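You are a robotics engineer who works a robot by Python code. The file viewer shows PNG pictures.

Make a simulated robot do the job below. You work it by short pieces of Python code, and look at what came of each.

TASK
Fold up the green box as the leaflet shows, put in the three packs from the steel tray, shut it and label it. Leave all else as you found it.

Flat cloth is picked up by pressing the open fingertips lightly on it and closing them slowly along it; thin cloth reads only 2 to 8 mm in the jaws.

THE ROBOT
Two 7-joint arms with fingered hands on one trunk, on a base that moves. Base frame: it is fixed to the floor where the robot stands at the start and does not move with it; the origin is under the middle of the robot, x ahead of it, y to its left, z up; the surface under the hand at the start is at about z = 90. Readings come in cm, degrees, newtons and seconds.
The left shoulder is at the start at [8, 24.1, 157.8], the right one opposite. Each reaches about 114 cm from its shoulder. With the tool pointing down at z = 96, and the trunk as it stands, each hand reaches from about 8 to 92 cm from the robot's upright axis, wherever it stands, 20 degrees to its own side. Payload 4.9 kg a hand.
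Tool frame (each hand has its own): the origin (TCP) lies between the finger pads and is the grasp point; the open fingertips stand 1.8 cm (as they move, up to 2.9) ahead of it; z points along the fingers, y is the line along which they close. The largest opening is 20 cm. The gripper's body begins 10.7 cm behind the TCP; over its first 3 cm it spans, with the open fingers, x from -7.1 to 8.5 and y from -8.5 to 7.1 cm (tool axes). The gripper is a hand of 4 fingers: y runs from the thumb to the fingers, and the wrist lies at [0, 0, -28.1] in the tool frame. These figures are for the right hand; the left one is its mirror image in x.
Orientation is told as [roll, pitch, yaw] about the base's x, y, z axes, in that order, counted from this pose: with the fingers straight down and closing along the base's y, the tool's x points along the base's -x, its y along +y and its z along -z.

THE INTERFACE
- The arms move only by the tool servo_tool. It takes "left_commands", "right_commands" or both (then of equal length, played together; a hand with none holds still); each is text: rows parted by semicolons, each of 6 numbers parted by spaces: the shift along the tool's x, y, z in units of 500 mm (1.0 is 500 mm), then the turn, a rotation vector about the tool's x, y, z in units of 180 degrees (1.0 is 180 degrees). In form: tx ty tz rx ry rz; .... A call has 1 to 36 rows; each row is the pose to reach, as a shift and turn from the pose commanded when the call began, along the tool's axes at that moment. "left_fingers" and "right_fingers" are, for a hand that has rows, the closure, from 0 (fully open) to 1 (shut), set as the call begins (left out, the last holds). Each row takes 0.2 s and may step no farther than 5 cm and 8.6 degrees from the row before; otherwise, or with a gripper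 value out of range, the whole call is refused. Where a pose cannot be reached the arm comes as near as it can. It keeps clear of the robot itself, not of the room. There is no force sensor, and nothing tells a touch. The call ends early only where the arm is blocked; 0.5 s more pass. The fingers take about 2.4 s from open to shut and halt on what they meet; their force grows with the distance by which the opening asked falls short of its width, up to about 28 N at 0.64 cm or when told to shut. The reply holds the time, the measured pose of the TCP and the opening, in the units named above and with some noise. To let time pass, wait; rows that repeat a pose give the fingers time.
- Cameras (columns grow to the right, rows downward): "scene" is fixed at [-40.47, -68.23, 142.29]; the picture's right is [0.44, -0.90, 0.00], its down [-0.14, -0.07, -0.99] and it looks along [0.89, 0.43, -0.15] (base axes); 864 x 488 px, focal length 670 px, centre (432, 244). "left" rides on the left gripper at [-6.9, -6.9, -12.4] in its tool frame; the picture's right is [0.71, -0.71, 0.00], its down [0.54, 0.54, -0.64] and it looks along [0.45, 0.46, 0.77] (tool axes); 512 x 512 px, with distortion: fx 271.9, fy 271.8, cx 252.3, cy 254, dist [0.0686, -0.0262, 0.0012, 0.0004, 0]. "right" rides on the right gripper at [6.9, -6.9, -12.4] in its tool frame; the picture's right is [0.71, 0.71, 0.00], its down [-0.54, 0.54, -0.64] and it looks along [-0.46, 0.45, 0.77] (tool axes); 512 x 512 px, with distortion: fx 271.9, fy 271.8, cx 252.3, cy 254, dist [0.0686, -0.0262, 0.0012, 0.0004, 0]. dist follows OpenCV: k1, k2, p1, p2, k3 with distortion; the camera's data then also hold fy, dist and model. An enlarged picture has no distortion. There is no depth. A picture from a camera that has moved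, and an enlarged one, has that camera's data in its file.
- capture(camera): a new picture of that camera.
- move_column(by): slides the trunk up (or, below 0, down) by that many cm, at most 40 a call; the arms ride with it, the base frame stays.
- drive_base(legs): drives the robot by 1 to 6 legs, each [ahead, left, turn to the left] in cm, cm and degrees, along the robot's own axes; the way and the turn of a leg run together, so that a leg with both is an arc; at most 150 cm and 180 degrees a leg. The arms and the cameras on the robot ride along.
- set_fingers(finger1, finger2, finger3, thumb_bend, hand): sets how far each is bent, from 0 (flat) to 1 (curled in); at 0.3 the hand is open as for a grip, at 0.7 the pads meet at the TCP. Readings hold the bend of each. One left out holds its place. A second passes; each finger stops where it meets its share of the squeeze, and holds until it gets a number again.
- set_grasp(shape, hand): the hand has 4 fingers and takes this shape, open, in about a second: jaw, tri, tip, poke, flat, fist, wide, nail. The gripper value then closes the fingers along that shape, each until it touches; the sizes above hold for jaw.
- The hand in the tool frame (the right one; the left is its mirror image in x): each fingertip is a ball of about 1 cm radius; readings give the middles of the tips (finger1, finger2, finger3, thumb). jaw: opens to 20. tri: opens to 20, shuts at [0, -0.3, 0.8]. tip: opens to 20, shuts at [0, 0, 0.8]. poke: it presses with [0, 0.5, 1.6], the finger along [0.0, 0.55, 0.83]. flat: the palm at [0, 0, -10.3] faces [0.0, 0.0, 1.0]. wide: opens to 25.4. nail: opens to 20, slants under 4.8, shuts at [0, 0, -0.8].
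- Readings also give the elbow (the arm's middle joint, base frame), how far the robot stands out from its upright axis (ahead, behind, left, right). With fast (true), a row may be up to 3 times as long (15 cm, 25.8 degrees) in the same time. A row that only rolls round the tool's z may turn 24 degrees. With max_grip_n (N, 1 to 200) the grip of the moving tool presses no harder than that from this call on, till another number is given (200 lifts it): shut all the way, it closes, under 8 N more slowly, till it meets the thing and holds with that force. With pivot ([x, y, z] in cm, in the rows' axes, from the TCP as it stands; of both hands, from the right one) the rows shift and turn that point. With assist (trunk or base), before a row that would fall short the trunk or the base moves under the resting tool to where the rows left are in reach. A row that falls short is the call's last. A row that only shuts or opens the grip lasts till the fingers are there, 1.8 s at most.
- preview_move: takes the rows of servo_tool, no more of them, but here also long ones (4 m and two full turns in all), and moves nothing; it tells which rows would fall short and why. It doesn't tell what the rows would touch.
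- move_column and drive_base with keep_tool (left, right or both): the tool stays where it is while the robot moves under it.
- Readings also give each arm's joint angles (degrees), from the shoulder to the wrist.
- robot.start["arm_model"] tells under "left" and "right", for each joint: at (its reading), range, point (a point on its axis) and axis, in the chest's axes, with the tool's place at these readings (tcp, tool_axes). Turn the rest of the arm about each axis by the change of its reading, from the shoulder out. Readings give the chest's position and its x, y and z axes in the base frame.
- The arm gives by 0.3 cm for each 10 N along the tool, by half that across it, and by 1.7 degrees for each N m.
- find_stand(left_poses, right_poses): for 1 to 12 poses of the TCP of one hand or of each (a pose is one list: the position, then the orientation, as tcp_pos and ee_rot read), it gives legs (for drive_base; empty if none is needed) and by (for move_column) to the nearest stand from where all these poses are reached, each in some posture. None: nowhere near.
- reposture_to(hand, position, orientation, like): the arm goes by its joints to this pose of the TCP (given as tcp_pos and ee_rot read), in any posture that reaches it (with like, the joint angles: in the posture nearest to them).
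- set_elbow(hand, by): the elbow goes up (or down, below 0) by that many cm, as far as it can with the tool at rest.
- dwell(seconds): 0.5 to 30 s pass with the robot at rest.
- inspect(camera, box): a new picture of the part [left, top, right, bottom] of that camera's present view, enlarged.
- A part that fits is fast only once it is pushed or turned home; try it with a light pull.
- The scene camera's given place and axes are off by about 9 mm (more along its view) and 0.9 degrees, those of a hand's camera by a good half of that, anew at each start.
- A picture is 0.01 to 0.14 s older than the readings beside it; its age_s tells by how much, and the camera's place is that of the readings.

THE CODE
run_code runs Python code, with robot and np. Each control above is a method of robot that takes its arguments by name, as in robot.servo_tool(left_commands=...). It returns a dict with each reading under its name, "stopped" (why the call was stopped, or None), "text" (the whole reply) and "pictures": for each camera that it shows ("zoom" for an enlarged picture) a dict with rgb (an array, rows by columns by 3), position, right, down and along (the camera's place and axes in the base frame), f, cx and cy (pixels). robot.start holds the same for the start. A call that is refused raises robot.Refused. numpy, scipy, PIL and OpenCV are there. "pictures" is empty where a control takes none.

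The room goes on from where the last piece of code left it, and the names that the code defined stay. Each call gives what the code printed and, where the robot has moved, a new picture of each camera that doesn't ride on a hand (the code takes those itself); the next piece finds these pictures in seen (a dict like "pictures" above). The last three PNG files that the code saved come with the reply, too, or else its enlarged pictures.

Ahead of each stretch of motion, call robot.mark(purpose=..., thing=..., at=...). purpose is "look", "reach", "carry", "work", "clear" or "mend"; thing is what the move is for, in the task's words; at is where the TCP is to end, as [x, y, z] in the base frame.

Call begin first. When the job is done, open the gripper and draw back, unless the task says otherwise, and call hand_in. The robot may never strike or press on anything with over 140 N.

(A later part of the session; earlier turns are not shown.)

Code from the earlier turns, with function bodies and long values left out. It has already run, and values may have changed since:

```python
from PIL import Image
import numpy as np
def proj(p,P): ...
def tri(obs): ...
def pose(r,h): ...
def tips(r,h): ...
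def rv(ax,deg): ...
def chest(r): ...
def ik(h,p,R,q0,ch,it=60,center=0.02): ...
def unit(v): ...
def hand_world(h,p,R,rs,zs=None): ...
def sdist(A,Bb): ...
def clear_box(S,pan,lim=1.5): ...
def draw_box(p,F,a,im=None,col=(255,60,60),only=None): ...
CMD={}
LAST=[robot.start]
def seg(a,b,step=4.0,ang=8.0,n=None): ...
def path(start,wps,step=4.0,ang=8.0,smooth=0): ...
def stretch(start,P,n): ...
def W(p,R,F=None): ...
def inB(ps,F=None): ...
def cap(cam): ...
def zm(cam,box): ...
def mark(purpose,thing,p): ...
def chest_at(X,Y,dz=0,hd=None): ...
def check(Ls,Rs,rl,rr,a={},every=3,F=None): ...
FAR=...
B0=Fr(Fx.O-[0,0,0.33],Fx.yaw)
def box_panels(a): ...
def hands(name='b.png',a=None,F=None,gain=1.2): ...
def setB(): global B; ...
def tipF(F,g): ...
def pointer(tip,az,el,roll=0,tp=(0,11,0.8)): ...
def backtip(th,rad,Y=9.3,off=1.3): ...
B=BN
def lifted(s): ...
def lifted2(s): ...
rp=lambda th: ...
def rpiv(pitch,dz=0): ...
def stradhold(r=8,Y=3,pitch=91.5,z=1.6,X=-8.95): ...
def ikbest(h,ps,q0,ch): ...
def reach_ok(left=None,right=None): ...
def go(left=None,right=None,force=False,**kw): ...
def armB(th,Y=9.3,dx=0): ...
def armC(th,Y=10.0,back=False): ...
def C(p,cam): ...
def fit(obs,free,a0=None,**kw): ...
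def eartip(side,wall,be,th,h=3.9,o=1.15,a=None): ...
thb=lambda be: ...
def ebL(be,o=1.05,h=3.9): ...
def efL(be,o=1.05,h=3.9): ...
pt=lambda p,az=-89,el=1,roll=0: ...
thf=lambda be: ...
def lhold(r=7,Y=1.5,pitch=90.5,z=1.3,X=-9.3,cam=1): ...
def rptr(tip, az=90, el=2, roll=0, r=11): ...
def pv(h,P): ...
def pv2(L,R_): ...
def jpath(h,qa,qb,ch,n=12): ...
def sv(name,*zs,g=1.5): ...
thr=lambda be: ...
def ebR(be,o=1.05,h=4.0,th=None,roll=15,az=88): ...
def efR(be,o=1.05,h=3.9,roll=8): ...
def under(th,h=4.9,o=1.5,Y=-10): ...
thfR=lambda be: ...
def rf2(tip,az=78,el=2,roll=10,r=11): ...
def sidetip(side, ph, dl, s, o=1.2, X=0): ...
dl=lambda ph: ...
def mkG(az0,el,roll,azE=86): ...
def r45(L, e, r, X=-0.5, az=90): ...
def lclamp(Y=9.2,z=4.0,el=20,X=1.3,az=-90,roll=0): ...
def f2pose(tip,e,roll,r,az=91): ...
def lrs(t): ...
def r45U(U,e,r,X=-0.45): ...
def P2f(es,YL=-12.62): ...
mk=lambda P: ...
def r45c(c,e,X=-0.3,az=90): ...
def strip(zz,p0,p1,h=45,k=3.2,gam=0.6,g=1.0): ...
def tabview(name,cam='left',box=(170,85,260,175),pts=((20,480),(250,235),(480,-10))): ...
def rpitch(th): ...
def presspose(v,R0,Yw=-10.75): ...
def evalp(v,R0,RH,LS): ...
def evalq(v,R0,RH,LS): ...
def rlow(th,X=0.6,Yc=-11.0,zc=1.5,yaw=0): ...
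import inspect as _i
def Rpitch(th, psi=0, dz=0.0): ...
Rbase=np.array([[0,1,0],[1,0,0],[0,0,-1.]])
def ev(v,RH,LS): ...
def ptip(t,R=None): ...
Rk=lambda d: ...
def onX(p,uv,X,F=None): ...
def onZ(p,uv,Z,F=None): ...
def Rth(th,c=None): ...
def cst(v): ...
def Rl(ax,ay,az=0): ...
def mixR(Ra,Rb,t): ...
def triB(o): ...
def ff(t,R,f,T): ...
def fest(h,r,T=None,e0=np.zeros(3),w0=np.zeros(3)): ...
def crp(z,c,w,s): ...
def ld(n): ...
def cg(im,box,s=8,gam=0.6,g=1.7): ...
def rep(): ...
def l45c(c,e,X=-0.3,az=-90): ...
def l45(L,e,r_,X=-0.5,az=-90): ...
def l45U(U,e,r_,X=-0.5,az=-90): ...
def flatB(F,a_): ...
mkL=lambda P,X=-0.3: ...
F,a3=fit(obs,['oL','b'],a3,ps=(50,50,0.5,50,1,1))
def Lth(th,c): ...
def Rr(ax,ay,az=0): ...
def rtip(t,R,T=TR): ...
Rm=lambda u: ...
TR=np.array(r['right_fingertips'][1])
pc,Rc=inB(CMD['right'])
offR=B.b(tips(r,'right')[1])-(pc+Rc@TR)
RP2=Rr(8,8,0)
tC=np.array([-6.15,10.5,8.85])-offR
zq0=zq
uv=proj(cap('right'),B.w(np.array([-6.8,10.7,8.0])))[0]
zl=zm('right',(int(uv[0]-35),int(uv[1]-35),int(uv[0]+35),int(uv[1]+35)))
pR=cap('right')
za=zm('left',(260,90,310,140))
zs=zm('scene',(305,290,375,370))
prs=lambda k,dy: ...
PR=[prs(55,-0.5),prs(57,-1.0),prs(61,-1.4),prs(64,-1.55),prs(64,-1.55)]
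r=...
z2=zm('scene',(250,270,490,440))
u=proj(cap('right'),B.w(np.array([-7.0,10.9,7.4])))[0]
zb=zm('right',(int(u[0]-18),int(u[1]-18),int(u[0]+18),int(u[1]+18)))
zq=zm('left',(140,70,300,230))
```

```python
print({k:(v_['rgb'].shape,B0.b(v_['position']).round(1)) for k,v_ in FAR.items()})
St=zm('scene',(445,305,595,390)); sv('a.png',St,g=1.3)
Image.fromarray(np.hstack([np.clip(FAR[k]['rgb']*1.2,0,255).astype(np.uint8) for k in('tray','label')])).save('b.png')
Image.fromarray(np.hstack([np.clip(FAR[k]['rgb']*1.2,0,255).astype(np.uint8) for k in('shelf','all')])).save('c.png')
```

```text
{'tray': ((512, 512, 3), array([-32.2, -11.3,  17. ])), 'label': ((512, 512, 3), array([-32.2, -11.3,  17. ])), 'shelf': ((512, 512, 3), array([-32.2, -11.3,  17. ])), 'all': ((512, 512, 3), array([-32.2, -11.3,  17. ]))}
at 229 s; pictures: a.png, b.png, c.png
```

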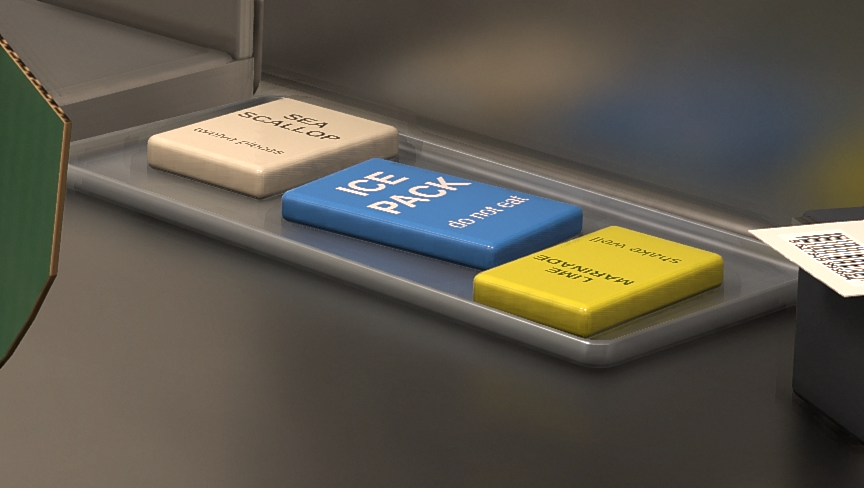

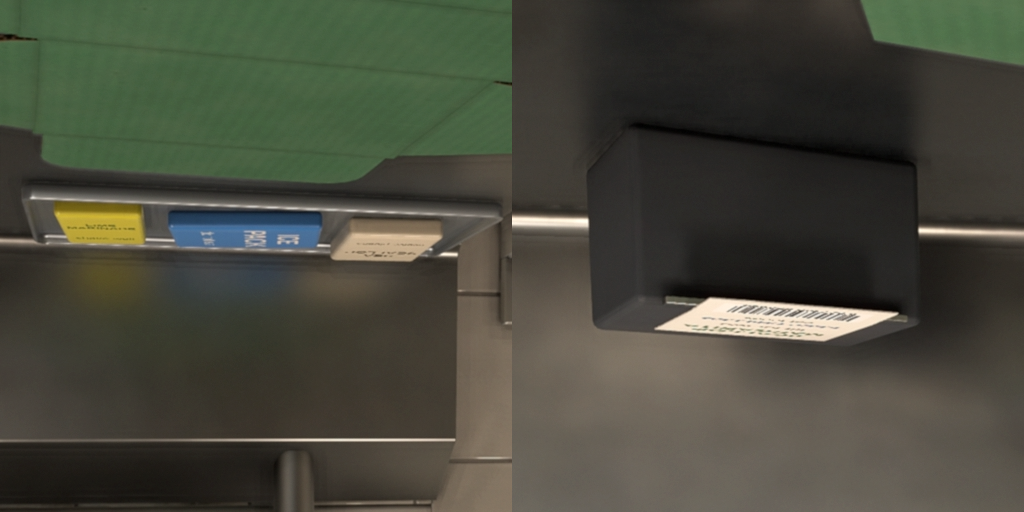

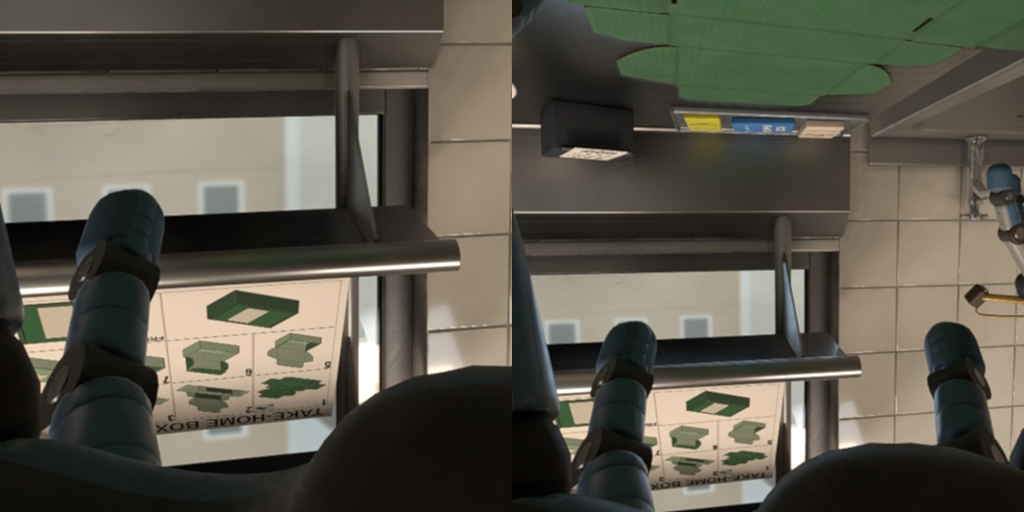

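```python
FT={k:(v_ if 'raw' in v_ else C(v_,'right')) for k,v_ in FAR.items()}
def tri0(o):
    t=tri([(p,*uv) for p,uv in o]); return B0.b(t[0]).round(1),t[1]
print('yel near top',tri0([(St,(586,308)),(FT['tray'],(62,217))]),'yel left top',tri0([(St,(474,273)),(FT['tray'],(140,218))]))
print('blue near',tri0([(St,(497,246)),(FT['tray'],(169,226))]),'blue left',tri0([(St,(283,194)),(FT['tray'],(322,226))]))
print('cream near',tri0([(St,(265,169)),(FT['tray'],(348,233))]),'cream left',tri0([(St,(147,140)),(FT['tray'],(443,233))]))
PK={}
for nm,(pts,bot) in dict(cream=([(147,140),(265,169),(398,127),(280,97)],(265,198)),blue=([(283,194),(497,246),(583,207),(373,158)],(497,268)),yellow=([(474,273),(586,308),(724,255),(608,225)],(586,338))).items():
    b=onZ(St,bot,0.3,B0); h=onX(St,pts[1],b[0],B0)[2]; P=np.array([onZ(St,p_,h,B0) for p_ in pts]); PK[nm]=P
    print(nm,'top',round(h,2),P[:,:2].round(1).tolist(),'sides',np.linalg.norm(P-np.roll(P,-1,0),axis=1).round(1),'yaw',np.degrees(np.arctan2(*(P[2]-P[1]+P[3]-P[0])[[1,0]])).round(0),'c',P.mean(0).round(1))
print('tray',[onZ(St,p_,1.0,B0).round(1) for p_ in[(62,160),(600,342),(800,270),(258,92)]],onZ(St,(600,367),0,B0))
Ss=zm('scene',(440,120,640,280)); sv('a.png',Ss,g=1.3)
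Sl=zm('scene',(570,330,670,400)); sv('b.png',Sl,g=1.3)
```

```text
yel near top (array([42.3, -8.2,  1.7]), [0.13, 0.13]) yel left top (array([41. , -3.1,  1.9]), [0.02, 0.02])
blue near (array([44.9, -0.6,  1.6]), [0.03, 0.03]) blue left (array([42.4,  9.9,  1.5]), [0.03, 0.03])
cream near (array([43.3, 12.2,  1.8]), [0.13, 0.13]) cream left (array([42.4, 19.2,  1.6]), [0.09, 0.09])
cream top 1.63 [[42.6, 19.4], [44.1, 13.0], [53.7, 14.5], [52.5, 21.3]] sides [ 6.6  9.7  6.9 10.1] yaw 10.0 c [48.2 17.1  1.6]
blue top 1.25 [[43.1, 10.7], [45.7, 0.2], [52.7, 1.9], [50.2, 12.4]] sides [10.8  7.2 10.8  7.3] yaw 14.0 c [47.9  6.3  1.3]
yellow top 1.53 [[41.8, -2.4], [42.4, -8.1], [52.1, -6.7], [51.1, -1.1]] sides [5.7 9.9 5.7 9.4] yaw 8.0 c [46.8 -4.6  1.5]
tray [array([38.7, 20.8,  1. ]), array([ 41. , -10.2,   1. ]), array([54.5, -8.7,  1. ]), array([53.7, 24.2,  1. ])] [ 40.97 -10.26   0.  ]
at 229 s; pictures: a.png, b.png
```

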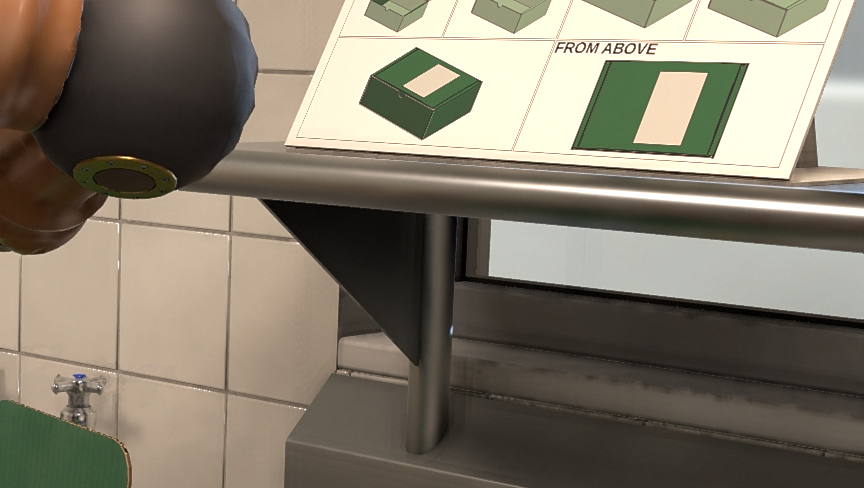

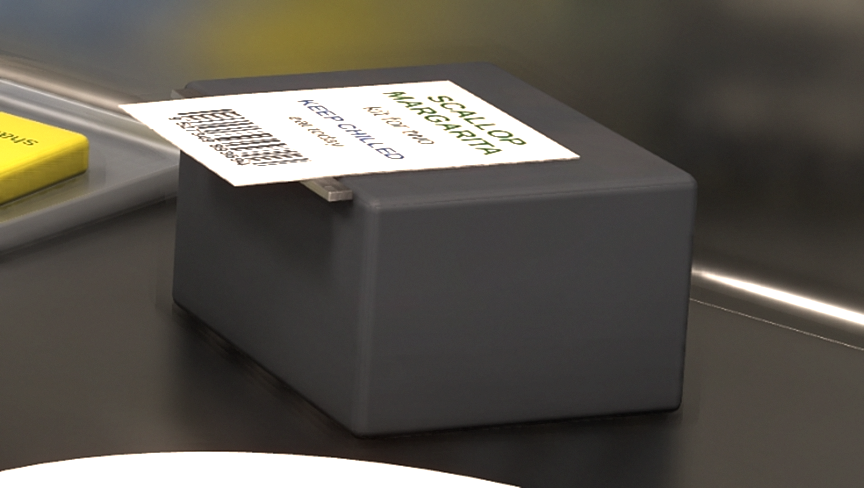

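```python
def rd(p,uv): return unit(p['along']+p['right']*(uv[0]-p['cx'])/p['f']+p['down']*(uv[1]-p['cy'])/p['f'])
def line2(p1,uv1,p2,uv2):
    n1=np.cross(rd(p1,uv1[0]),rd(p1,uv1[1])); out=[]
    for uv in uv2:
        d=rd(p2,uv); t=((p1['position']-p2['position'])@n1)/(d@n1); out.append(B0.b(p2['position']+t*d).round(1))
    return out
print('lip bottom',line2(Ss,[(260,198),(864,252)],FT['shelf'],[(458,240),(170,257)]),'lip top',line2(Ss,[(260,152),(864,197)],FT['shelf'],[(458,268),(170,285)]))
print('post foot',tri0([(Ss,(422,452)),(FT['shelf'],(347,38))]),'gusset tip',tri0([(Ss,(260,198)),(FT['shelf'],(378,241))]),'gusset low',tri0([(Ss,(418,366)),(FT['shelf'],(355,110))]))
print('splash top corner',tri0([(Ss,(287,438)),(FT['shelf'],(443,32))]))
print('label fl',tri0([(Sl,(120,105)),(FT['label'],(899-512,311))]),'fr',tri0([(Sl,(235,186)),(FT['label'],(709-512,298))]),'br',tri0([(Sl,(580,157)),(FT['label'],(655-512,329))]),'bl',tri0([(Sl,(448,81)),(FT['label'],(829-512,340))]))
print('disp fr bottom',tri0([(Sl,(362,436)),(FT['label'],(636-512,125))]),onZ(Sl,(362,436),0,B0),onZ(Sl,(682,410),0,B0),onZ(Sl,(175,303),0,B0),'top',tri0([(Sl,(372,203)),(FT['label'],(642-512,297))]))
sc=cap('scene'); Su=zm('scene',(440,0,864,240)); sv('a.png',Su,g=1.1)
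```

```text
lip bottom [array([33.9, 18.8, 40.5]), array([ 36.8, -13.1,  40.6])] lip top [array([34.4, 19. , 44. ]), array([ 37.5, -13.1,  43.9])]
post foot (array([58.7, 12. , 17.5]), [0.05, 0.05]) gusset tip (array([37.2, 10. , 40.6]), [0.38, 0.38]) gusset low (array([56.7, 12. , 26.6]), [1.54, 1.54])
splash top corner (array([55.5, 25.8, 16.8]), [0.03, 0.03])
label fl (array([ 41.2, -17.2,   7.4]), [0.03, 0.03]) fr (array([ 38.1, -24.3,   7.5]), [0.03, 0.03]) br (array([ 48.7, -28.6,   7.5]), [0.04, 0.04]) bl (array([ 51.9, -21.4,   7.5]), [0.06, 0.06])
disp fr bottom (array([ 40.8, -27.4,   0.1]), [0.02, 0.02]) [ 40.93 -27.26   0.  ] [ 50.63 -31.47  -0.  ] [ 45.07 -16.6    0.  ] top (array([ 40.6, -27.3,   7.2]), [0.03, 0.03])
at 229 s; pictures: a.png
```

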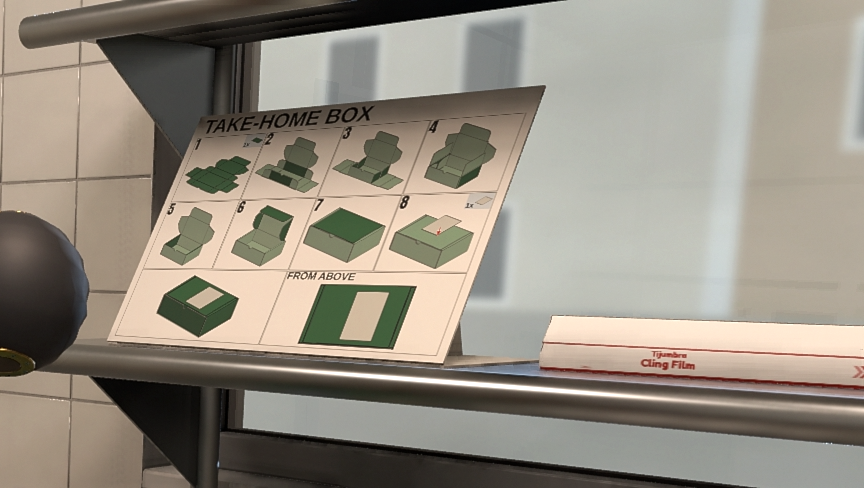

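```python
prs=lambda k,dy:W(*ff(tC+[0,dy,-0.005*k],RP2,np.array([0.25,0.03,-1])*k,TR))
p0_,R0_=rtip([-6.6,10.0,9.9],RP2,TR); Rview=rv([1,0,0],12)@rv([0,0,1],42)@Rbase
rest=path(W(p0_,R0_),[W(p0_+[-1.2,-3.5,1.2],R0_),W(np.array([-14,-2,14.]),mixR(R0_,Rview,0.55)),W(np.array([-8.5,-10,14.5]),Rview)],smooth=1)
PR=[prs(36,-0.9),prs(8,-0.4),W(p0_,R0_)]+rest
Lu=W(*Lth(7,[1.0,10.82,2.65])); PL=seg(CMD['left'],Lu,n=2)
for i,pr_ in enumerate(PR[2:]):
    A=hand_world('right',*pr_,11); print(i,round(sdist(A,hand_world('left',*pose(r,'left'),3)),1),clear_box(np.c_[B.b(A[:,:3]),A[:,3]],box_panels(a3)))
mark('clear','green box: left wall',PR[-1][0])
r=go(left=PL,right=PR,lf=0.82); print(B.b(tips(r,'left')))
ps=hands('b.png',gain=1.4); z2=zm('scene',(250,270,490,440)); sv('a.png',z2,g=1.3)
uv=proj(ps[1],B.w(np.array([[-3.75,10.5,0.5],[3.75,10.5,0.5]]))); print(uv); c=uv.mean(0)
zt=zm('right',(int(c[0]-40),int(c[1]-40),int(c[0]+40),int(c[1]+40))); zq=zm('left',(190,70,320,200)); sv('c.png',zq,zt,g=2.2)
```

```text
0 1.0 {'front': 1.2, 'oL': 1.5, 'sL': 1.0, 'iL': 1.0}
1 1.4 {}
2 1.6 {}
3 2.1 {}
4 3.3 {}
5 4.9 {}
6 6.8 {}
7 8.6 {}
left B [ 1.18 10.68  2.94] err [ 0.04 -0.11  0.23] [-0.63 -0.05 -0.04] w 3.59 q [36.1, 62.7, -104.6, 96.8, 64.3, -73.7, 13.1] bend [0.63, 0.63, 0.63, 0.63]
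right B [ -8.23 -10.16  14.48] err [ 0.27 -0.16 -0.02] [ 0.09  0.07 -0.07] w 19.96 q [48.6, 95.4, -123.6, 129.2, 70.9, -48.7, 50.3] bend [0.3, 0.3, 0.3, 0.3]
t 232.2 stopped None
[[-0.76  8.64  2.38]
 [ 3.09  8.78  2.47]
 [ 3.11 12.48  1.96]
 [-0.77 12.5   1.83]]
[[407.15 172.82]
 [389.07 226.84]]
at 232 s; pictures: scene, b.png, a.png, c.png
```

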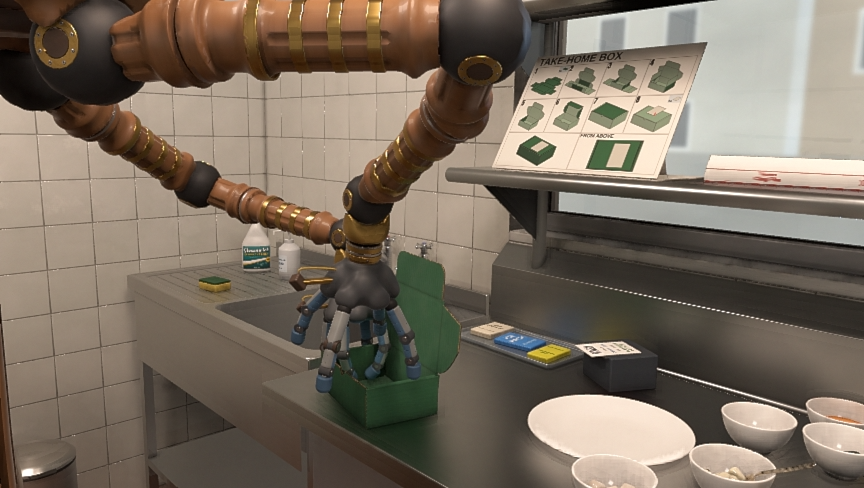

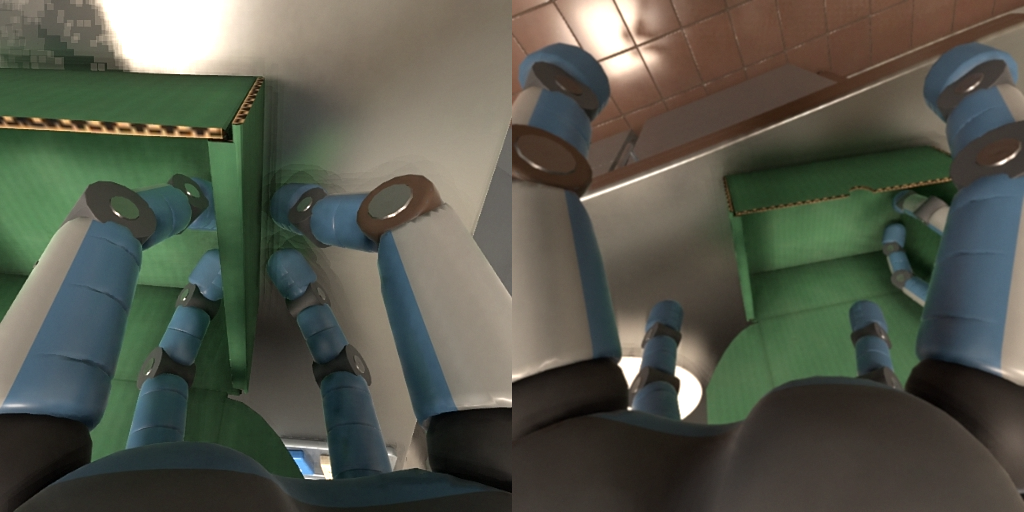

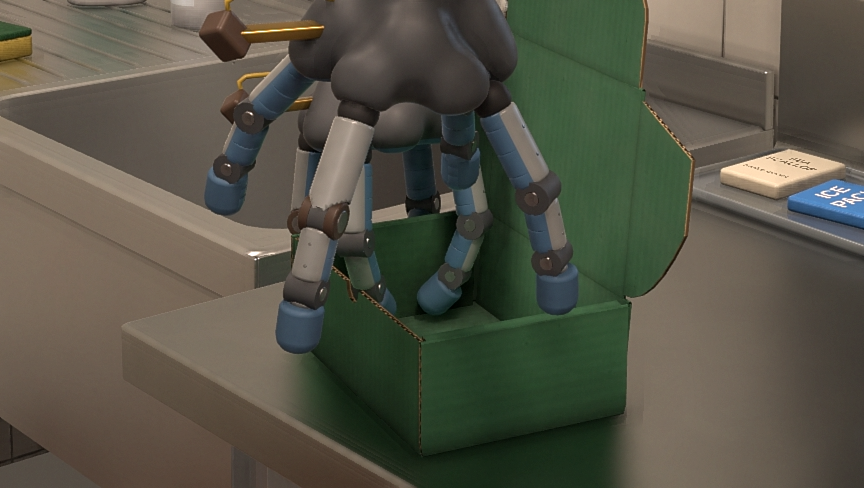

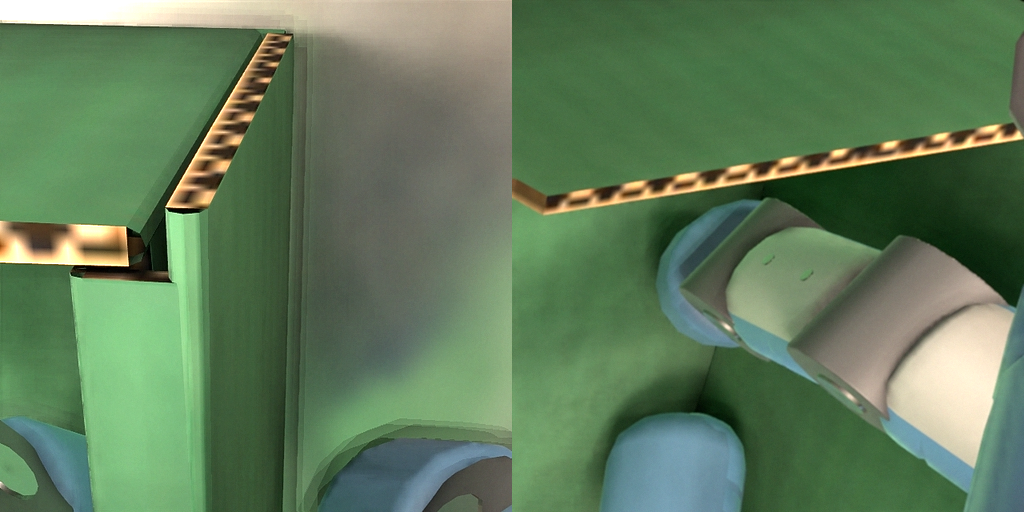

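```python
zu=zm('right',(60,40,360,220)); zs=zm('scene',(250,380,400,488)); sv('a.png',zu,g=2.2); sv('b.png',zs,g=1.6)
im=Image.open('pics/702_left.png'); print(im.info); Image.fromarray(np.clip(np.array(im.convert('RGB'))*1.5,0,255).astype(np.uint8)).resize((1024,1024)).save('c.png')
```

```text
{}
at 232 s; pictures: a.png, b.png, c.png
```

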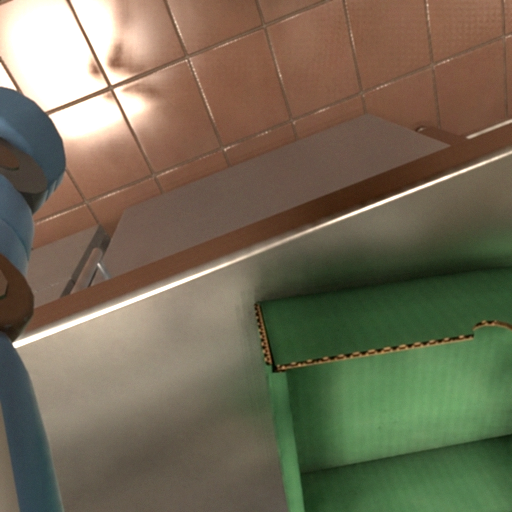

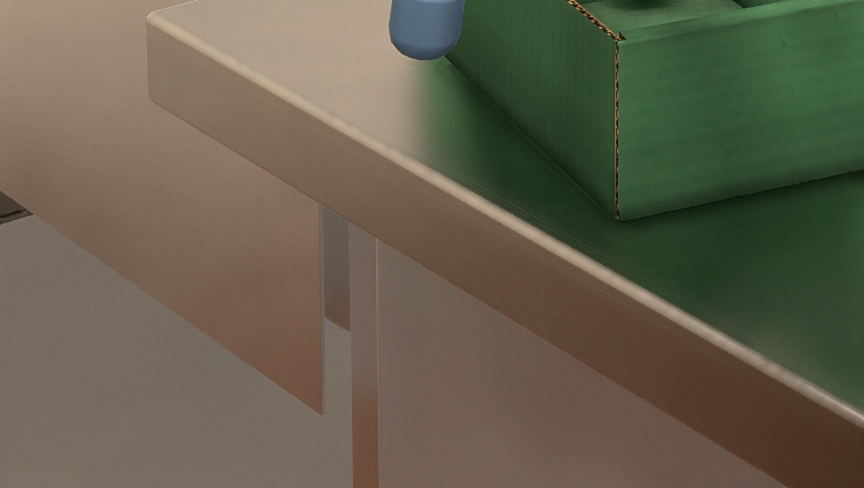

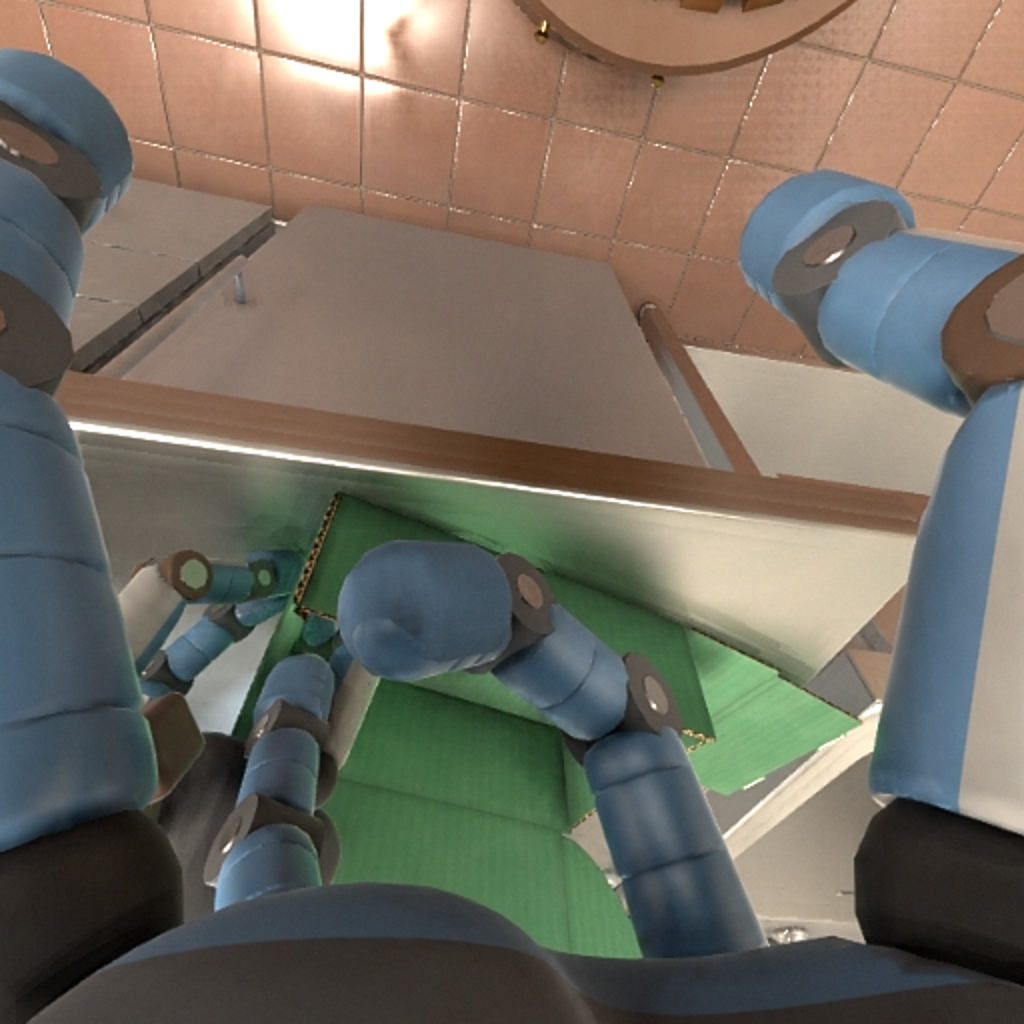

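```python
print('cabinet corner',line2(zs,[(376,240),(379,487)],zu,[(368,114)]), 'far end',onZ(zu,(122,210),-78,B0))
rb=B0.b(np.array([*r['robot x, y, heading'][:2],0])) if 'robot x, y, heading' in r else None; print(rb,[k for k in r if 'robot' in k or 'base' in k])
def pkR(h,tilt,yaw,lean=0):
    R=np.array([[-1,0,0],[0,1,0],[0,0,-1.]]) if h=='right' else np.array([[1,0,0],[0,-1,0],[0,0,-1.]])
    return rv([0,0,1],yaw)@rv([0,1,0],-tilt)@rv([1,0,0],lean)@R
def pk(h,c,tilt,yaw,lean=0): R=pkR(h,tilt,yaw,lean); return np.array(c,float)-0.8*R[:,2],R
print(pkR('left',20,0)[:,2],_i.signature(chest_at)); print(chest(r))
```

```text
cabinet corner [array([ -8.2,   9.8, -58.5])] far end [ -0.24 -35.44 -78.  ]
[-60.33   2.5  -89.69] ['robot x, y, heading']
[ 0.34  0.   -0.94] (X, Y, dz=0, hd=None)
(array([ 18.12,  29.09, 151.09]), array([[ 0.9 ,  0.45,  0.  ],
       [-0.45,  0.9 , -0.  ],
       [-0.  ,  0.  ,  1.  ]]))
at 232 s; pictures: none, as the robot has not moved
```

```python
qL=np.array(r['left_joint angles']); qR=np.array(r['right_joint angles'])
def tst(h,P,ch,q0,F=B0):
    q=q0
    for nm,p_ in P:
        o=ik(h,*W(*p_,F),q,ch,it=200); q=o[0]; J=B0.b(o[3]); print(h[0],nm,q.round(0),round(o[1],1),round(o[2],1),'elbow',J[3].round(0),'wrist',J[5].round(0))
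for dz in(-6.7,-15):
    ch=chest_at(-43.3,2.5,dz); print('dz',dz)
    tst('left',[('stage',pk('left',(5,27,16),15,0)),('mid',pk('left',(25,22,12),20,5)),('cream',pk('left',(47.8,16.6,1.4),20,10)),('blue',pk('left',(47.4,5.8,1.4),20,14)),('mid',pk('left',(25,22,12),20,5)),('stage',pk('left',(0,22,14),15,0)),('box',pk('left',(0,-2.8,2),15,-7))],ch,np.array([50,60,-105,100,64,-73,13.]))
    tst('right',[('stage',pk('right',(5,-32,16),15,0)),('mid',pk('right',(25,-20,12),20,5)),('yellow',pk('right',(46.4,-5,1.4),20,8)),('mid',pk('right',(25,-20,12),20,5)),('stage',pk('right',(0,-28,14),15,0)),('box',pk('right',(0,-2.8,2),15,-7))],ch,qR)
```

```text
dz -6.7
l stage [  66.   82. -118.  140.   48.  -76.   -8.] 0.0 0.0 elbow [-14.  66.  54.] wrist [-2. 27. 44.]
l mid [  50.   72. -107.  111.   48.  -76.  -16.] 0.0 0.0 elbow [-5. 57. 47.] wrist [15. 21. 39.]
l cream [ 18.  62. -88.  51.  51. -61. -38.] 0.0 0.0 elbow [ 4. 35. 41.] wrist [38. 15. 29.]
l blue [  4.  62. -80.  41.  46. -64. -31.] 0.0 0.0 elbow [ 5. 25. 41.] wrist [38.  3. 29.]
l mid [  53.   62. -100.  111.   42.  -84.  -24.] 0.0 0.0 elbow [-8. 55. 40.] wrist [15. 21. 39.]
l stage [  63.   73. -122.  144.   40.  -86.   -2.] 0.0 0.0 elbow [-13.  63.  47.] wrist [-7. 22. 42.]
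l box [  26.   55. -116.  119.   32.  -89.    5.] 0.0 0.0 elbow [-2. 39. 34.] wrist [-7. -2. 30.]
r stage [  80.   88. -119.  138.   52.  -66.  -22.] 0.0 0.0 elbow [-24. -65.  58.] wrist [ -2. -32.  44.]
r mid [  56.   72. -107.  112.   50.  -71.  -31.] 0.0 0.0 elbow [ -8. -54.  46.] wrist [ 15. -21.  39.]
r yellow [ 16.  61. -87.  54.  53. -59. -54.] 0.0 0.0 elbow [  4. -29.  40.] wrist [37. -6. 29.]
r mid [  59.   62. -100.  112.   45.  -79.  -38.] 0.0 0.0 elbow [-11. -53.  40.] wrist [ 15. -21.  39.]
r stage [  82.   79. -123.  144.   42.  -75.  -19.] 0.0 0.0 elbow [-26. -64.  51.] wrist [ -7. -28.  42.]
r box [  43.   55. -124.  126.   29.  -91.   12.] 0.0 0.0 elbow [ -7. -43.  34.] wrist [-7. -2. 30.]
dz -15
l stage [  67.   87. -106.  145.   60.  -81.   -9.] 0.0 0.0 elbow [-14.  66.  50.] wrist [-2. 27. 44.]
l mid [  49.   82. -104.  116.   57.  -77.  -13.] 0.0 0.0 elbow [-3. 58. 46.] wrist [15. 21. 39.]
l cream [ 22.  69. -91.  61.  55. -67. -34.] 0.0 0.0 elbow [ 5. 38. 37.] wrist [38. 15. 29.]
l blue [  9.  68. -85.  54.  51. -71. -26.] 0.0 0.0 elbow [ 6. 29. 37.] wrist [38.  3. 29.]
l mid [ 51.  75. -99. 116.  54. -83. -17.] 0.0 0.0 elbow [-5. 57. 41.] wrist [15. 21. 39.]
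l stage [  59.   86. -112.  147.   54.  -84.    4.] 2.7 3.2 elbow [-9. 63. 48.] wrist [-5. 22. 41.]
l box [  19.   71. -115.  127.   46.  -87.   18.] 0.0 0.0 elbow [ 5. 37. 37.] wrist [-7. -2. 30.]
r stage [  82.   94. -109.  142.   63.  -69.  -24.] 0.0 0.0 elbow [-25. -65.  55.] wrist [ -2. -32.  44.]
r mid [  56.   80. -102.  117.   58.  -73.  -29.] 0.0 0.0 elbow [ -7. -55.  45.] wrist [ 15. -21.  39.]
r yellow [ 20.  68. -90.  64.  57. -65. -49.] 0.0 0.0 elbow [  5. -32.  37.] wrist [37. -6. 29.]
r mid [ 57.  72. -97. 117.  55. -81. -33.] 0.0 0.0 elbow [ -9. -55.  39.] wrist [ 15. -21.  39.]
r stage [  81.   87. -112.  147.   55.  -77.  -17.] 2.4 2.7 elbow [-25. -65.  49.] wrist [ -6. -29.  41.]
r box [  34.   71. -120.  134.   42.  -90.   25.] 0.0 0.0 elbow [  1. -42.  37.] wrist [-7. -2. 30.]
at 232 s; pictures: none, as the robot has not moved
```

```python
pl_,Rl_=inB(CMD['left']); tgL=W(*pk('left',(-3.5,25.5,13),18,4),B0); tgR=W(*pk('right',(-3.5,-32,13),18,0),B0)
up=[W(pl_+[0,0.1,2.5],Rl_),W(pl_+[0,0.25,5.5],Rl_),W(pl_+[-0.3,0.7,8.3],Rl_)]
PL=up+path(up[-1],[(up[-1][0]*0.75+tgL[0]*0.25+[0,0,1.3],mixR(up[-1][1],tgL[1],0.25)),tgL],smooth=1)
PR=stretch(CMD['right'],[tgR],len(PL))
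check(PL,PR,2.8,lambda i:max(4.3,11-0.8*i),a=dict(a3,sL=88,iL=92),every=1); print(pv2(PL,PR))
mark('reach','three packs in the steel tray',PL[-1][0])
r=go(left=PL,right=PR,rf=0.67)
ps=hands('b.png',gain=1.4); z2=zm('scene',(290,240,490,440)); sv('a.png',z2,g=1.3)
```

```text
0 hh 9.5 tabL 3.0 tabR 11.4 L {'lid': 0.7, 'efL': 0.1, 'ebL': 0.3, 'dL': 1.4, 'oL': 0.1, 'iL': 0.6} R {}
1 hh 10.8 tabL 6.0 tabR 11.9 L {'lid': 1.0, 'efL': 0.7, 'ebL': 0.4, 'dL': 1.1, 'oL': 0.1, 'sL': 0.1, 'iL': 0.6} R {}
2 hh 13.3 tabL 8.8 tabR 11.4 L {} R {}
3 hh 17.3 tabL 9.8 tabR 11.2 L {} R {}
4 hh 20.4 tabL 10.6 tabR 11.2 L {} R {}
5 hh 24.3 tabL 11.0 tabR 10.9 L {} R {}
6 hh 29.0 tabL 11.0 tabR 10.6 L {} R {}
7 hh 34.1 tabL 11.2 tabR 10.5 L {} R {}
8 hh 39.7 tabL 11.9 tabR 10.4 L {} R {}
every row is in reach
left B [-6.25 27.53 13.79] err [-0.13 -0.2   0.03] [-0.41  0.12 -0.13] w 3.6 q [58.3, 80.6, -116.8, 128.8, 46.7, -73.0, -5.6] bend [0.63, 0.63, 0.63, 0.63]
right B [  1.22 -29.59  13.66] err [-0.12 -0.32 -0.1 ] [ 0.48 -0.04 -0.25] w 6.54 q [62.5, 102.1, -132.1, 127.5, 48.0, -44.7, -5.6] bend [0.57, 0.57, 0.57, 0.57]
t 235.1 stopped None
at 235 s; pictures: scene, b.png, a.png
```

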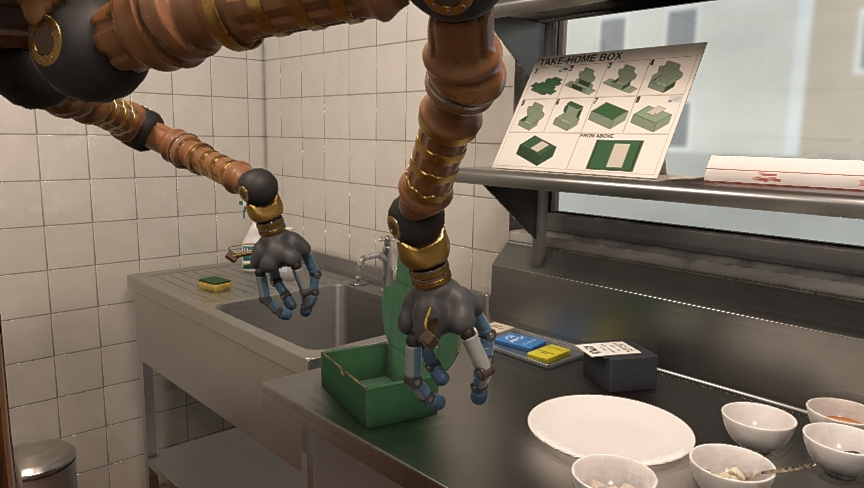

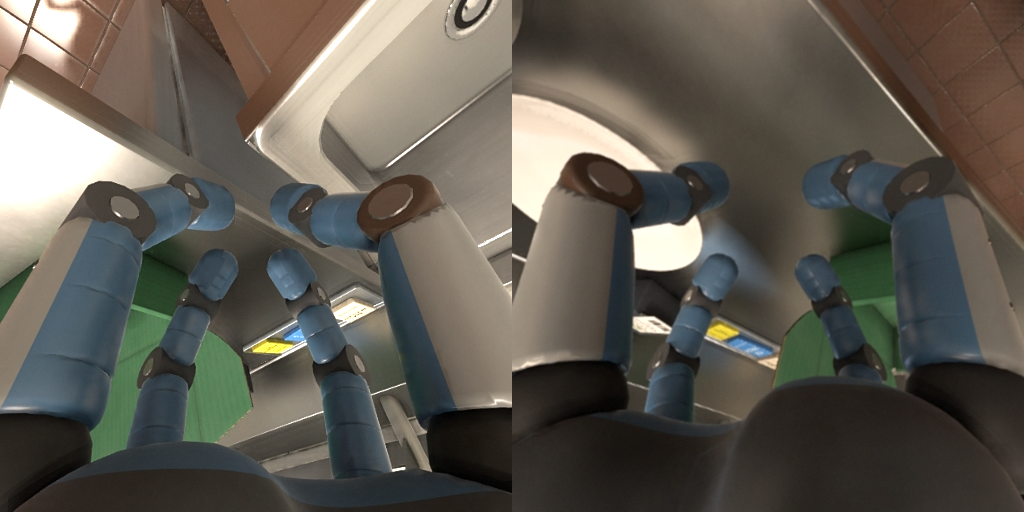

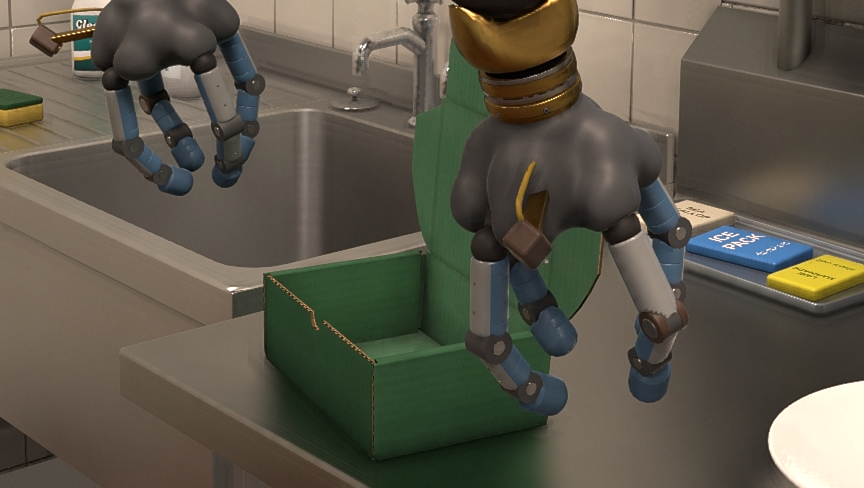

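```python
zt=zm('scene',(365,362,400,384)); sv('c.png',zt,g=2.2)
mark('reach','three packs in the steel tray',CMD['left'][0]+B0.w([16,0,0])-B0.w([0,0,0]))
r=robot.set_fingers(finger1=1.0,finger2=0.555,finger3=0.55,thumb_bend=0.555,hand='left'); print(r['clock'],r['left_bend'])
r=robot.set_fingers(finger1=1.0,finger2=0.57,finger3=0.55,thumb_bend=0.57,hand='right'); print(r['clock'],r['left_bend'],r['right_bend'])
r=robot.drive_base(legs=[[16,0,0]]); LAST[0]=r; print(r['clock'],r['stopped'],r['robot x, y, heading'],r['left_bend'],r['right_bend'],r['left_fingertips'],r['right_fingertips'])
for h in('left','right'): CMD[h]=pose(r,h); print(B0.b(CMD[h][0]))
print(B0.b(np.array([*r['robot x, y, heading'][:2],0])))
ps=hands('b.png',gain=1.3)
```

```text
236.4 [0.83, 0.55, 0.55, 0.55]
237.7 [0.98, 0.55, 0.55, 0.55] [0.79, 0.56, 0.55, 0.56]
240.0 None [31.85, 22.41, -26.3] [1.0, 0.55, 0.55, 0.55] [1.0, 0.56, 0.55, 0.56] [[2.59, 0.0, -5.78], [-0.06, 4.7, 0.74], [4.7, 0.02, 0.79], [0.03, -4.73, 0.84]] [[-2.67, -0.04, -5.62], [-0.03, 4.49, 0.81], [-4.68, -0.03, 0.8], [-0.01, -4.32, 0.87]]
[11.97 25.54 13.82]
[ 12.   -31.97  13.77]
[-44.33   2.66 -89.69]
at 240 s; pictures: scene, c.png, b.png
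```

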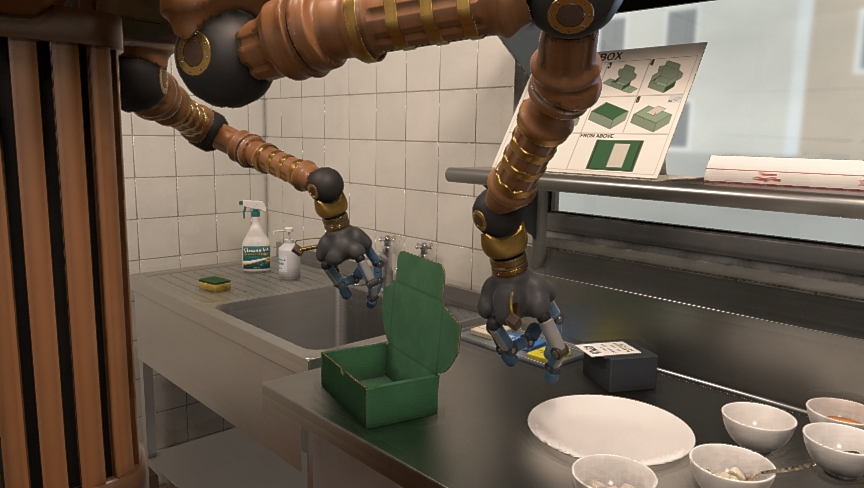

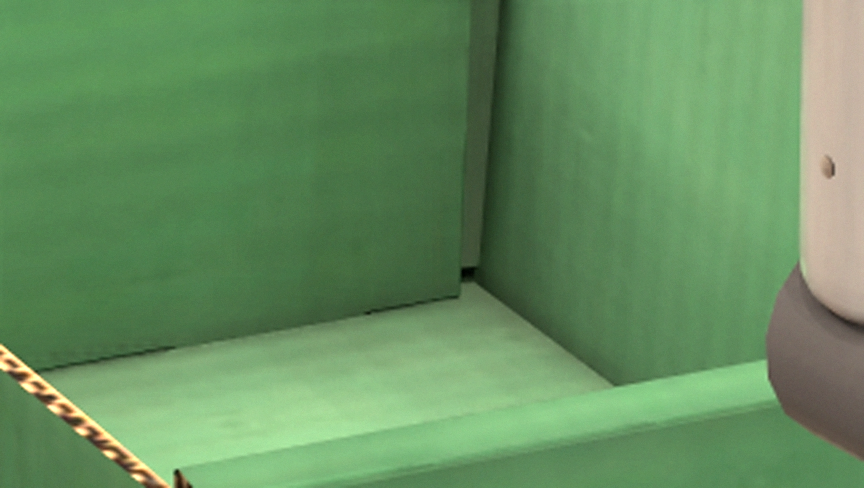

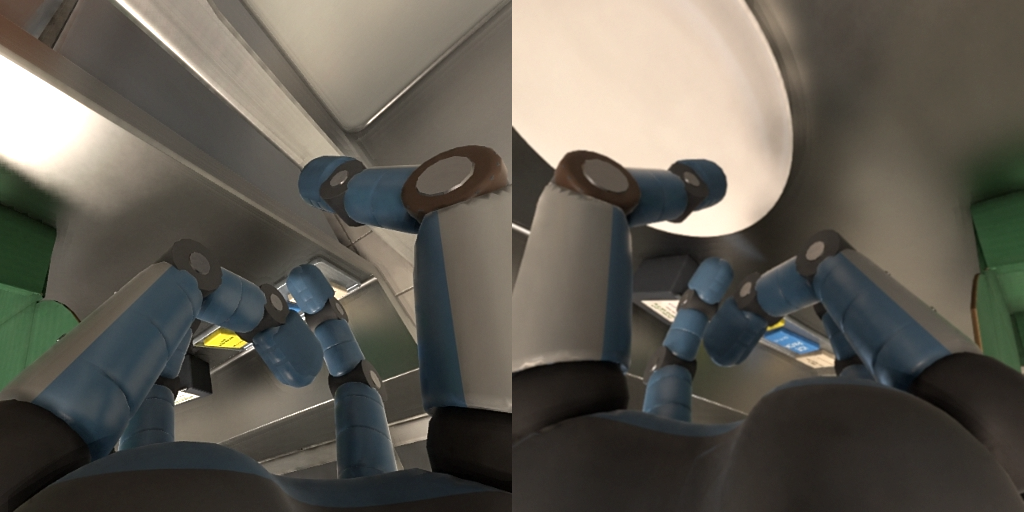

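```python
def segd(P,a_,b_):
    a_,b_=np.array(a_,float),np.array(b_,float); t=np.clip((P-a_)@(b_-a_)/((b_-a_)@(b_-a_)),0,1); return np.linalg.norm(P-a_-t[:,None]*(b_-a_),axis=1)
def roomclear(S):
    P,rr=S[:,:3],S[:,3]; o={}
    xl=34-0.095*(P[:,1]-19)          # shelf slab with its lip
    o['shelf']=(np.sqrt(np.maximum(xl-1.2-P[:,0],0)**2+np.maximum(40.5-P[:,2],0)**2+np.maximum(P[:,1]-19.5,0)**2)-rr).min()
    o['gusset']=(segd(P,(37.2,10.2,40.6),(56.7,12,26.6))-rr-0.3).min()
    xs=55.5-0.095*(P[:,1]-25.8); o['splash']=(np.sqrt(np.maximum(xs-P[:,0],0)**2+np.maximum(P[:,2]-16.8,0)**2)-rr).min()
    u=np.array([0.927,-0.375,0]); w=np.array([0.375,0.927,0]); q=P-np.array([40.9,-27.3,0]); a_,b_=q@u,q@w
    o['disp']=(np.sqrt(np.maximum(np.maximum(-a_,a_-10.6),0)**2+np.maximum(np.maximum(-b_,b_-11.6),0)**2+np.maximum(P[:,2]-7.4,0)**2)-rr).min()
    o['label']=(np.sqrt(np.maximum(np.maximum(-3.8-a_,a_-7.7),0)**2+np.maximum(np.maximum(1.7-b_,b_-9.5),0)**2+(P[:,2]-7.5)**2)-rr).min()
    o['plate']=(np.sqrt(np.maximum(np.linalg.norm(P[:,:2]-[27,-37.5],axis=1)-14.5,0)**2+np.maximum(P[:,2]-3,0)**2)-rr).min()
    return {k:round(float(v_),1) for k,v_ in o.items() if v_<3}
def armcheck(h,P,rs,a_=None,every=1,q0=None,pr=True):
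    q=np.array(LAST[0][h+'_joint angles']) if q0 is None else q0; ch=chest(LAST[0]); pan=box_panels(a_) if a_ else None
    for i,p_ in enumerate(P):
        o=ik(h,*p_,q,ch,it=60,center=0.0); q=o[0]; J=o[3]
        if i%every and i!=len(P)-1: continue
        arm=np.array([np.r_[J[3]+(J[5]-J[3])*t,5.8-1.3*t] for t in np.linspace(0,1,12)]+[np.r_[J[1]+(J[3]-J[1])*t,6] for t in np.linspace(0,1,8)])
        S=np.vstack([hand_world(h,*p_,rs(i) if callable(rs) else rs),arm])
        print(h[0],i,B0.b(p_[0]).round(0),q.round(0),round(o[1],1),'el',B0.b(J[3]).round(0),roomclear(np.c_[B0.b(S[:,:3]),S[:,3]]),clear_box(np.c_[B.b(S[:,:3]),S[:,3]],pan) if pan else '')
    return q
a4=dict(a3,sL=88,iL=92,oL=90,sR=88,iR=92,oR=90,f=90)
z2=zm('scene',(290,240,490,440))
obs=[(z2,(374,459),'oR',-7.2,-11.3,-1),(z2,(374,365),'oR',-7.2,-18.4,-1),(z2,(266,277),'efL',-14.2,11,0),(z2,(266,359),'oL',-7.2,11.3,0),(z2,(549,423),'oR',7.2,-11.3,-1),(z2,(421,252),'oL',7.2,18.4,0)]
F,a4=fit(obs,[],a4); setB(); Image.fromarray(draw_box(z2,F,a4)).save('a.png')
HL=pk('left',(45.6,16.2,4.3),20,10); HR=pk('right',(44.4,-5.2,4.3),20,8)
PL=path(CMD['left'],[W(*pk('left',(30,20,7.5),20,8),B0),W(*HL,B0)],smooth=1)
PR=path(CMD['right'],[W(*pk('right',(22,-17,10),20,4),B0),W(*pk('right',(33,-7,6.2),20,8),B0),W(*HR,B0)],smooth=1)
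armcheck('left',PL,['curl',4.7,4.7,4.7],a4,2); armcheck('right',PR,['curl',4.4,4.7,4.3],a4,2); print(len(PL),len(PR))
```

```text
pose [-0.72 -3.46  0.01 -7.48  0.05 -0.12] {} res mm [0.7 0.7 1.5 1.8 1.1 0.3]
l 0 [16. 24. 13.] [  54.   79. -115.  122.   48.  -72.   -7.] 0.0 el [-9. 60. 52.] {} {}
l 2 [23. 22. 10.] [  47.   77. -113.  110.   49.  -70.   -9.] 0.0 el [-5. 56. 50.] {} {}
l 4 [30. 20.  8.] [  39.   75. -110.   96.   51.  -67.  -13.] 0.0 el [-1. 51. 49.] {} {}
l 6 [36. 18.  7.] [  32.   73. -108.   83.   55.  -64.  -18.] 0.0 el [ 1. 47. 48.] {} {}
l 8 [42. 17.  6.] [  23.   72. -105.   67.   59.  -60.  -25.] 0.0 el [ 3. 41. 47.] {} {}
l 9 [45. 16.  5.] [  18.   71. -103.   57.   62.  -58.  -30.] 0.0 el [ 4. 37. 47.] {'shelf': 2.1} {}
r 0 [ 14. -29.  13.] [  57.  101. -132.  125.   49.  -45.   -4.] 0.0 el [ -9. -57.  67.] {} {}
r 2 [ 18. -23.  12.] [  48.   99. -131.  120.   50.  -46.   -1.] 0.0 el [ -4. -52.  66.] {} {}
r 4 [ 22. -17.  11.] [  39.   97. -131.  113.   53.  -46.   -1.] 0.0 el [  1. -47.  64.] {} {}
r 6 [ 27. -12.   9.] [  31.   94. -131.  102.   59.  -44.   -6.] 0.0 el [  4. -41.  62.] {} {}
r 8 [33. -8.  7.] [  23.   91. -131.   89.   67.  -41.  -15.] 0.0 el [  6. -35.  60.] {} {}
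r 10 [40. -6.  6.] [  17.   88. -130.   72.   80.  -39.  -30.] 0.0 el [  7. -30.  57.] {'label': 2.9} {}
r 11 [44. -5.  5.] [  13.   85. -130.   61.   88.  -38.  -40.] 0.0 el [  8. -27.  55.] {'shelf': 2.8, 'disp': 2.8} {}
10 12
at 240 s; pictures: a.png
```

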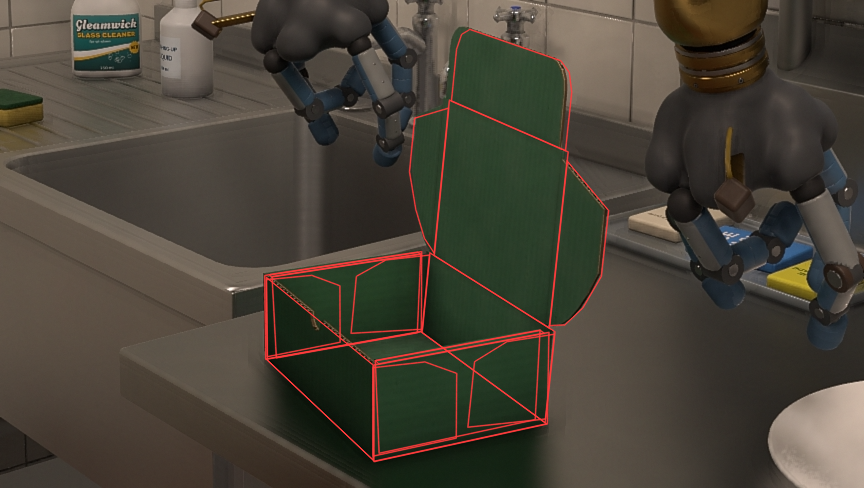

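```python
PL=stretch(CMD['left'],PL,len(PR))
mark('reach','scallop pack and marinade pack',PL[-1][0])
r=go(left=PL,right=PR); print(B0.b(tips(r,'left')),B0.b(tips(r,'right')),B0.b(np.array(r['left_elbow'])),B0.b(np.array(r['right_elbow'])))
ps=hands('b.png',gain=1.1); St=zm('scene',(445,295,595,390)); sv('a.png',St,g=1.3)
```

```text
left B [43.02 25.65  4.97] err [-0.09  0.2  -0.09] [ 0.03 -0.1   0.3 ] w 7.0 q [20.2, 71.7, -102.9, 60.1, 60.7, -59.0, -28.2] bend [1.0, 0.55, 0.55, 0.55]
right B [45.01  4.22  4.7 ] err [ 0.3   0.14 -0.36] [-0.03  0.1  -0.3 ] w 6.83 q [16.2, 81.6, -121.4, 62.5, 78.7, -43.9, -38.8] bend [1.0, 0.56, 0.55, 0.56]
t 243.5 stopped None
[[45.71 16.45 11.28]
 [46.3  11.78  4.25]
 [49.88 17.18  5.84]
 [44.73 21.08  4.19]] [[45.05 -5.1  10.89]
 [44.15 -0.65  3.95]
 [49.08 -4.54  5.54]
 [45.37 -9.55  3.95]] [ 4.26 37.92 46.68] [  6.95 -29.6   52.74]
at 244 s; pictures: scene, b.png, a.png
```

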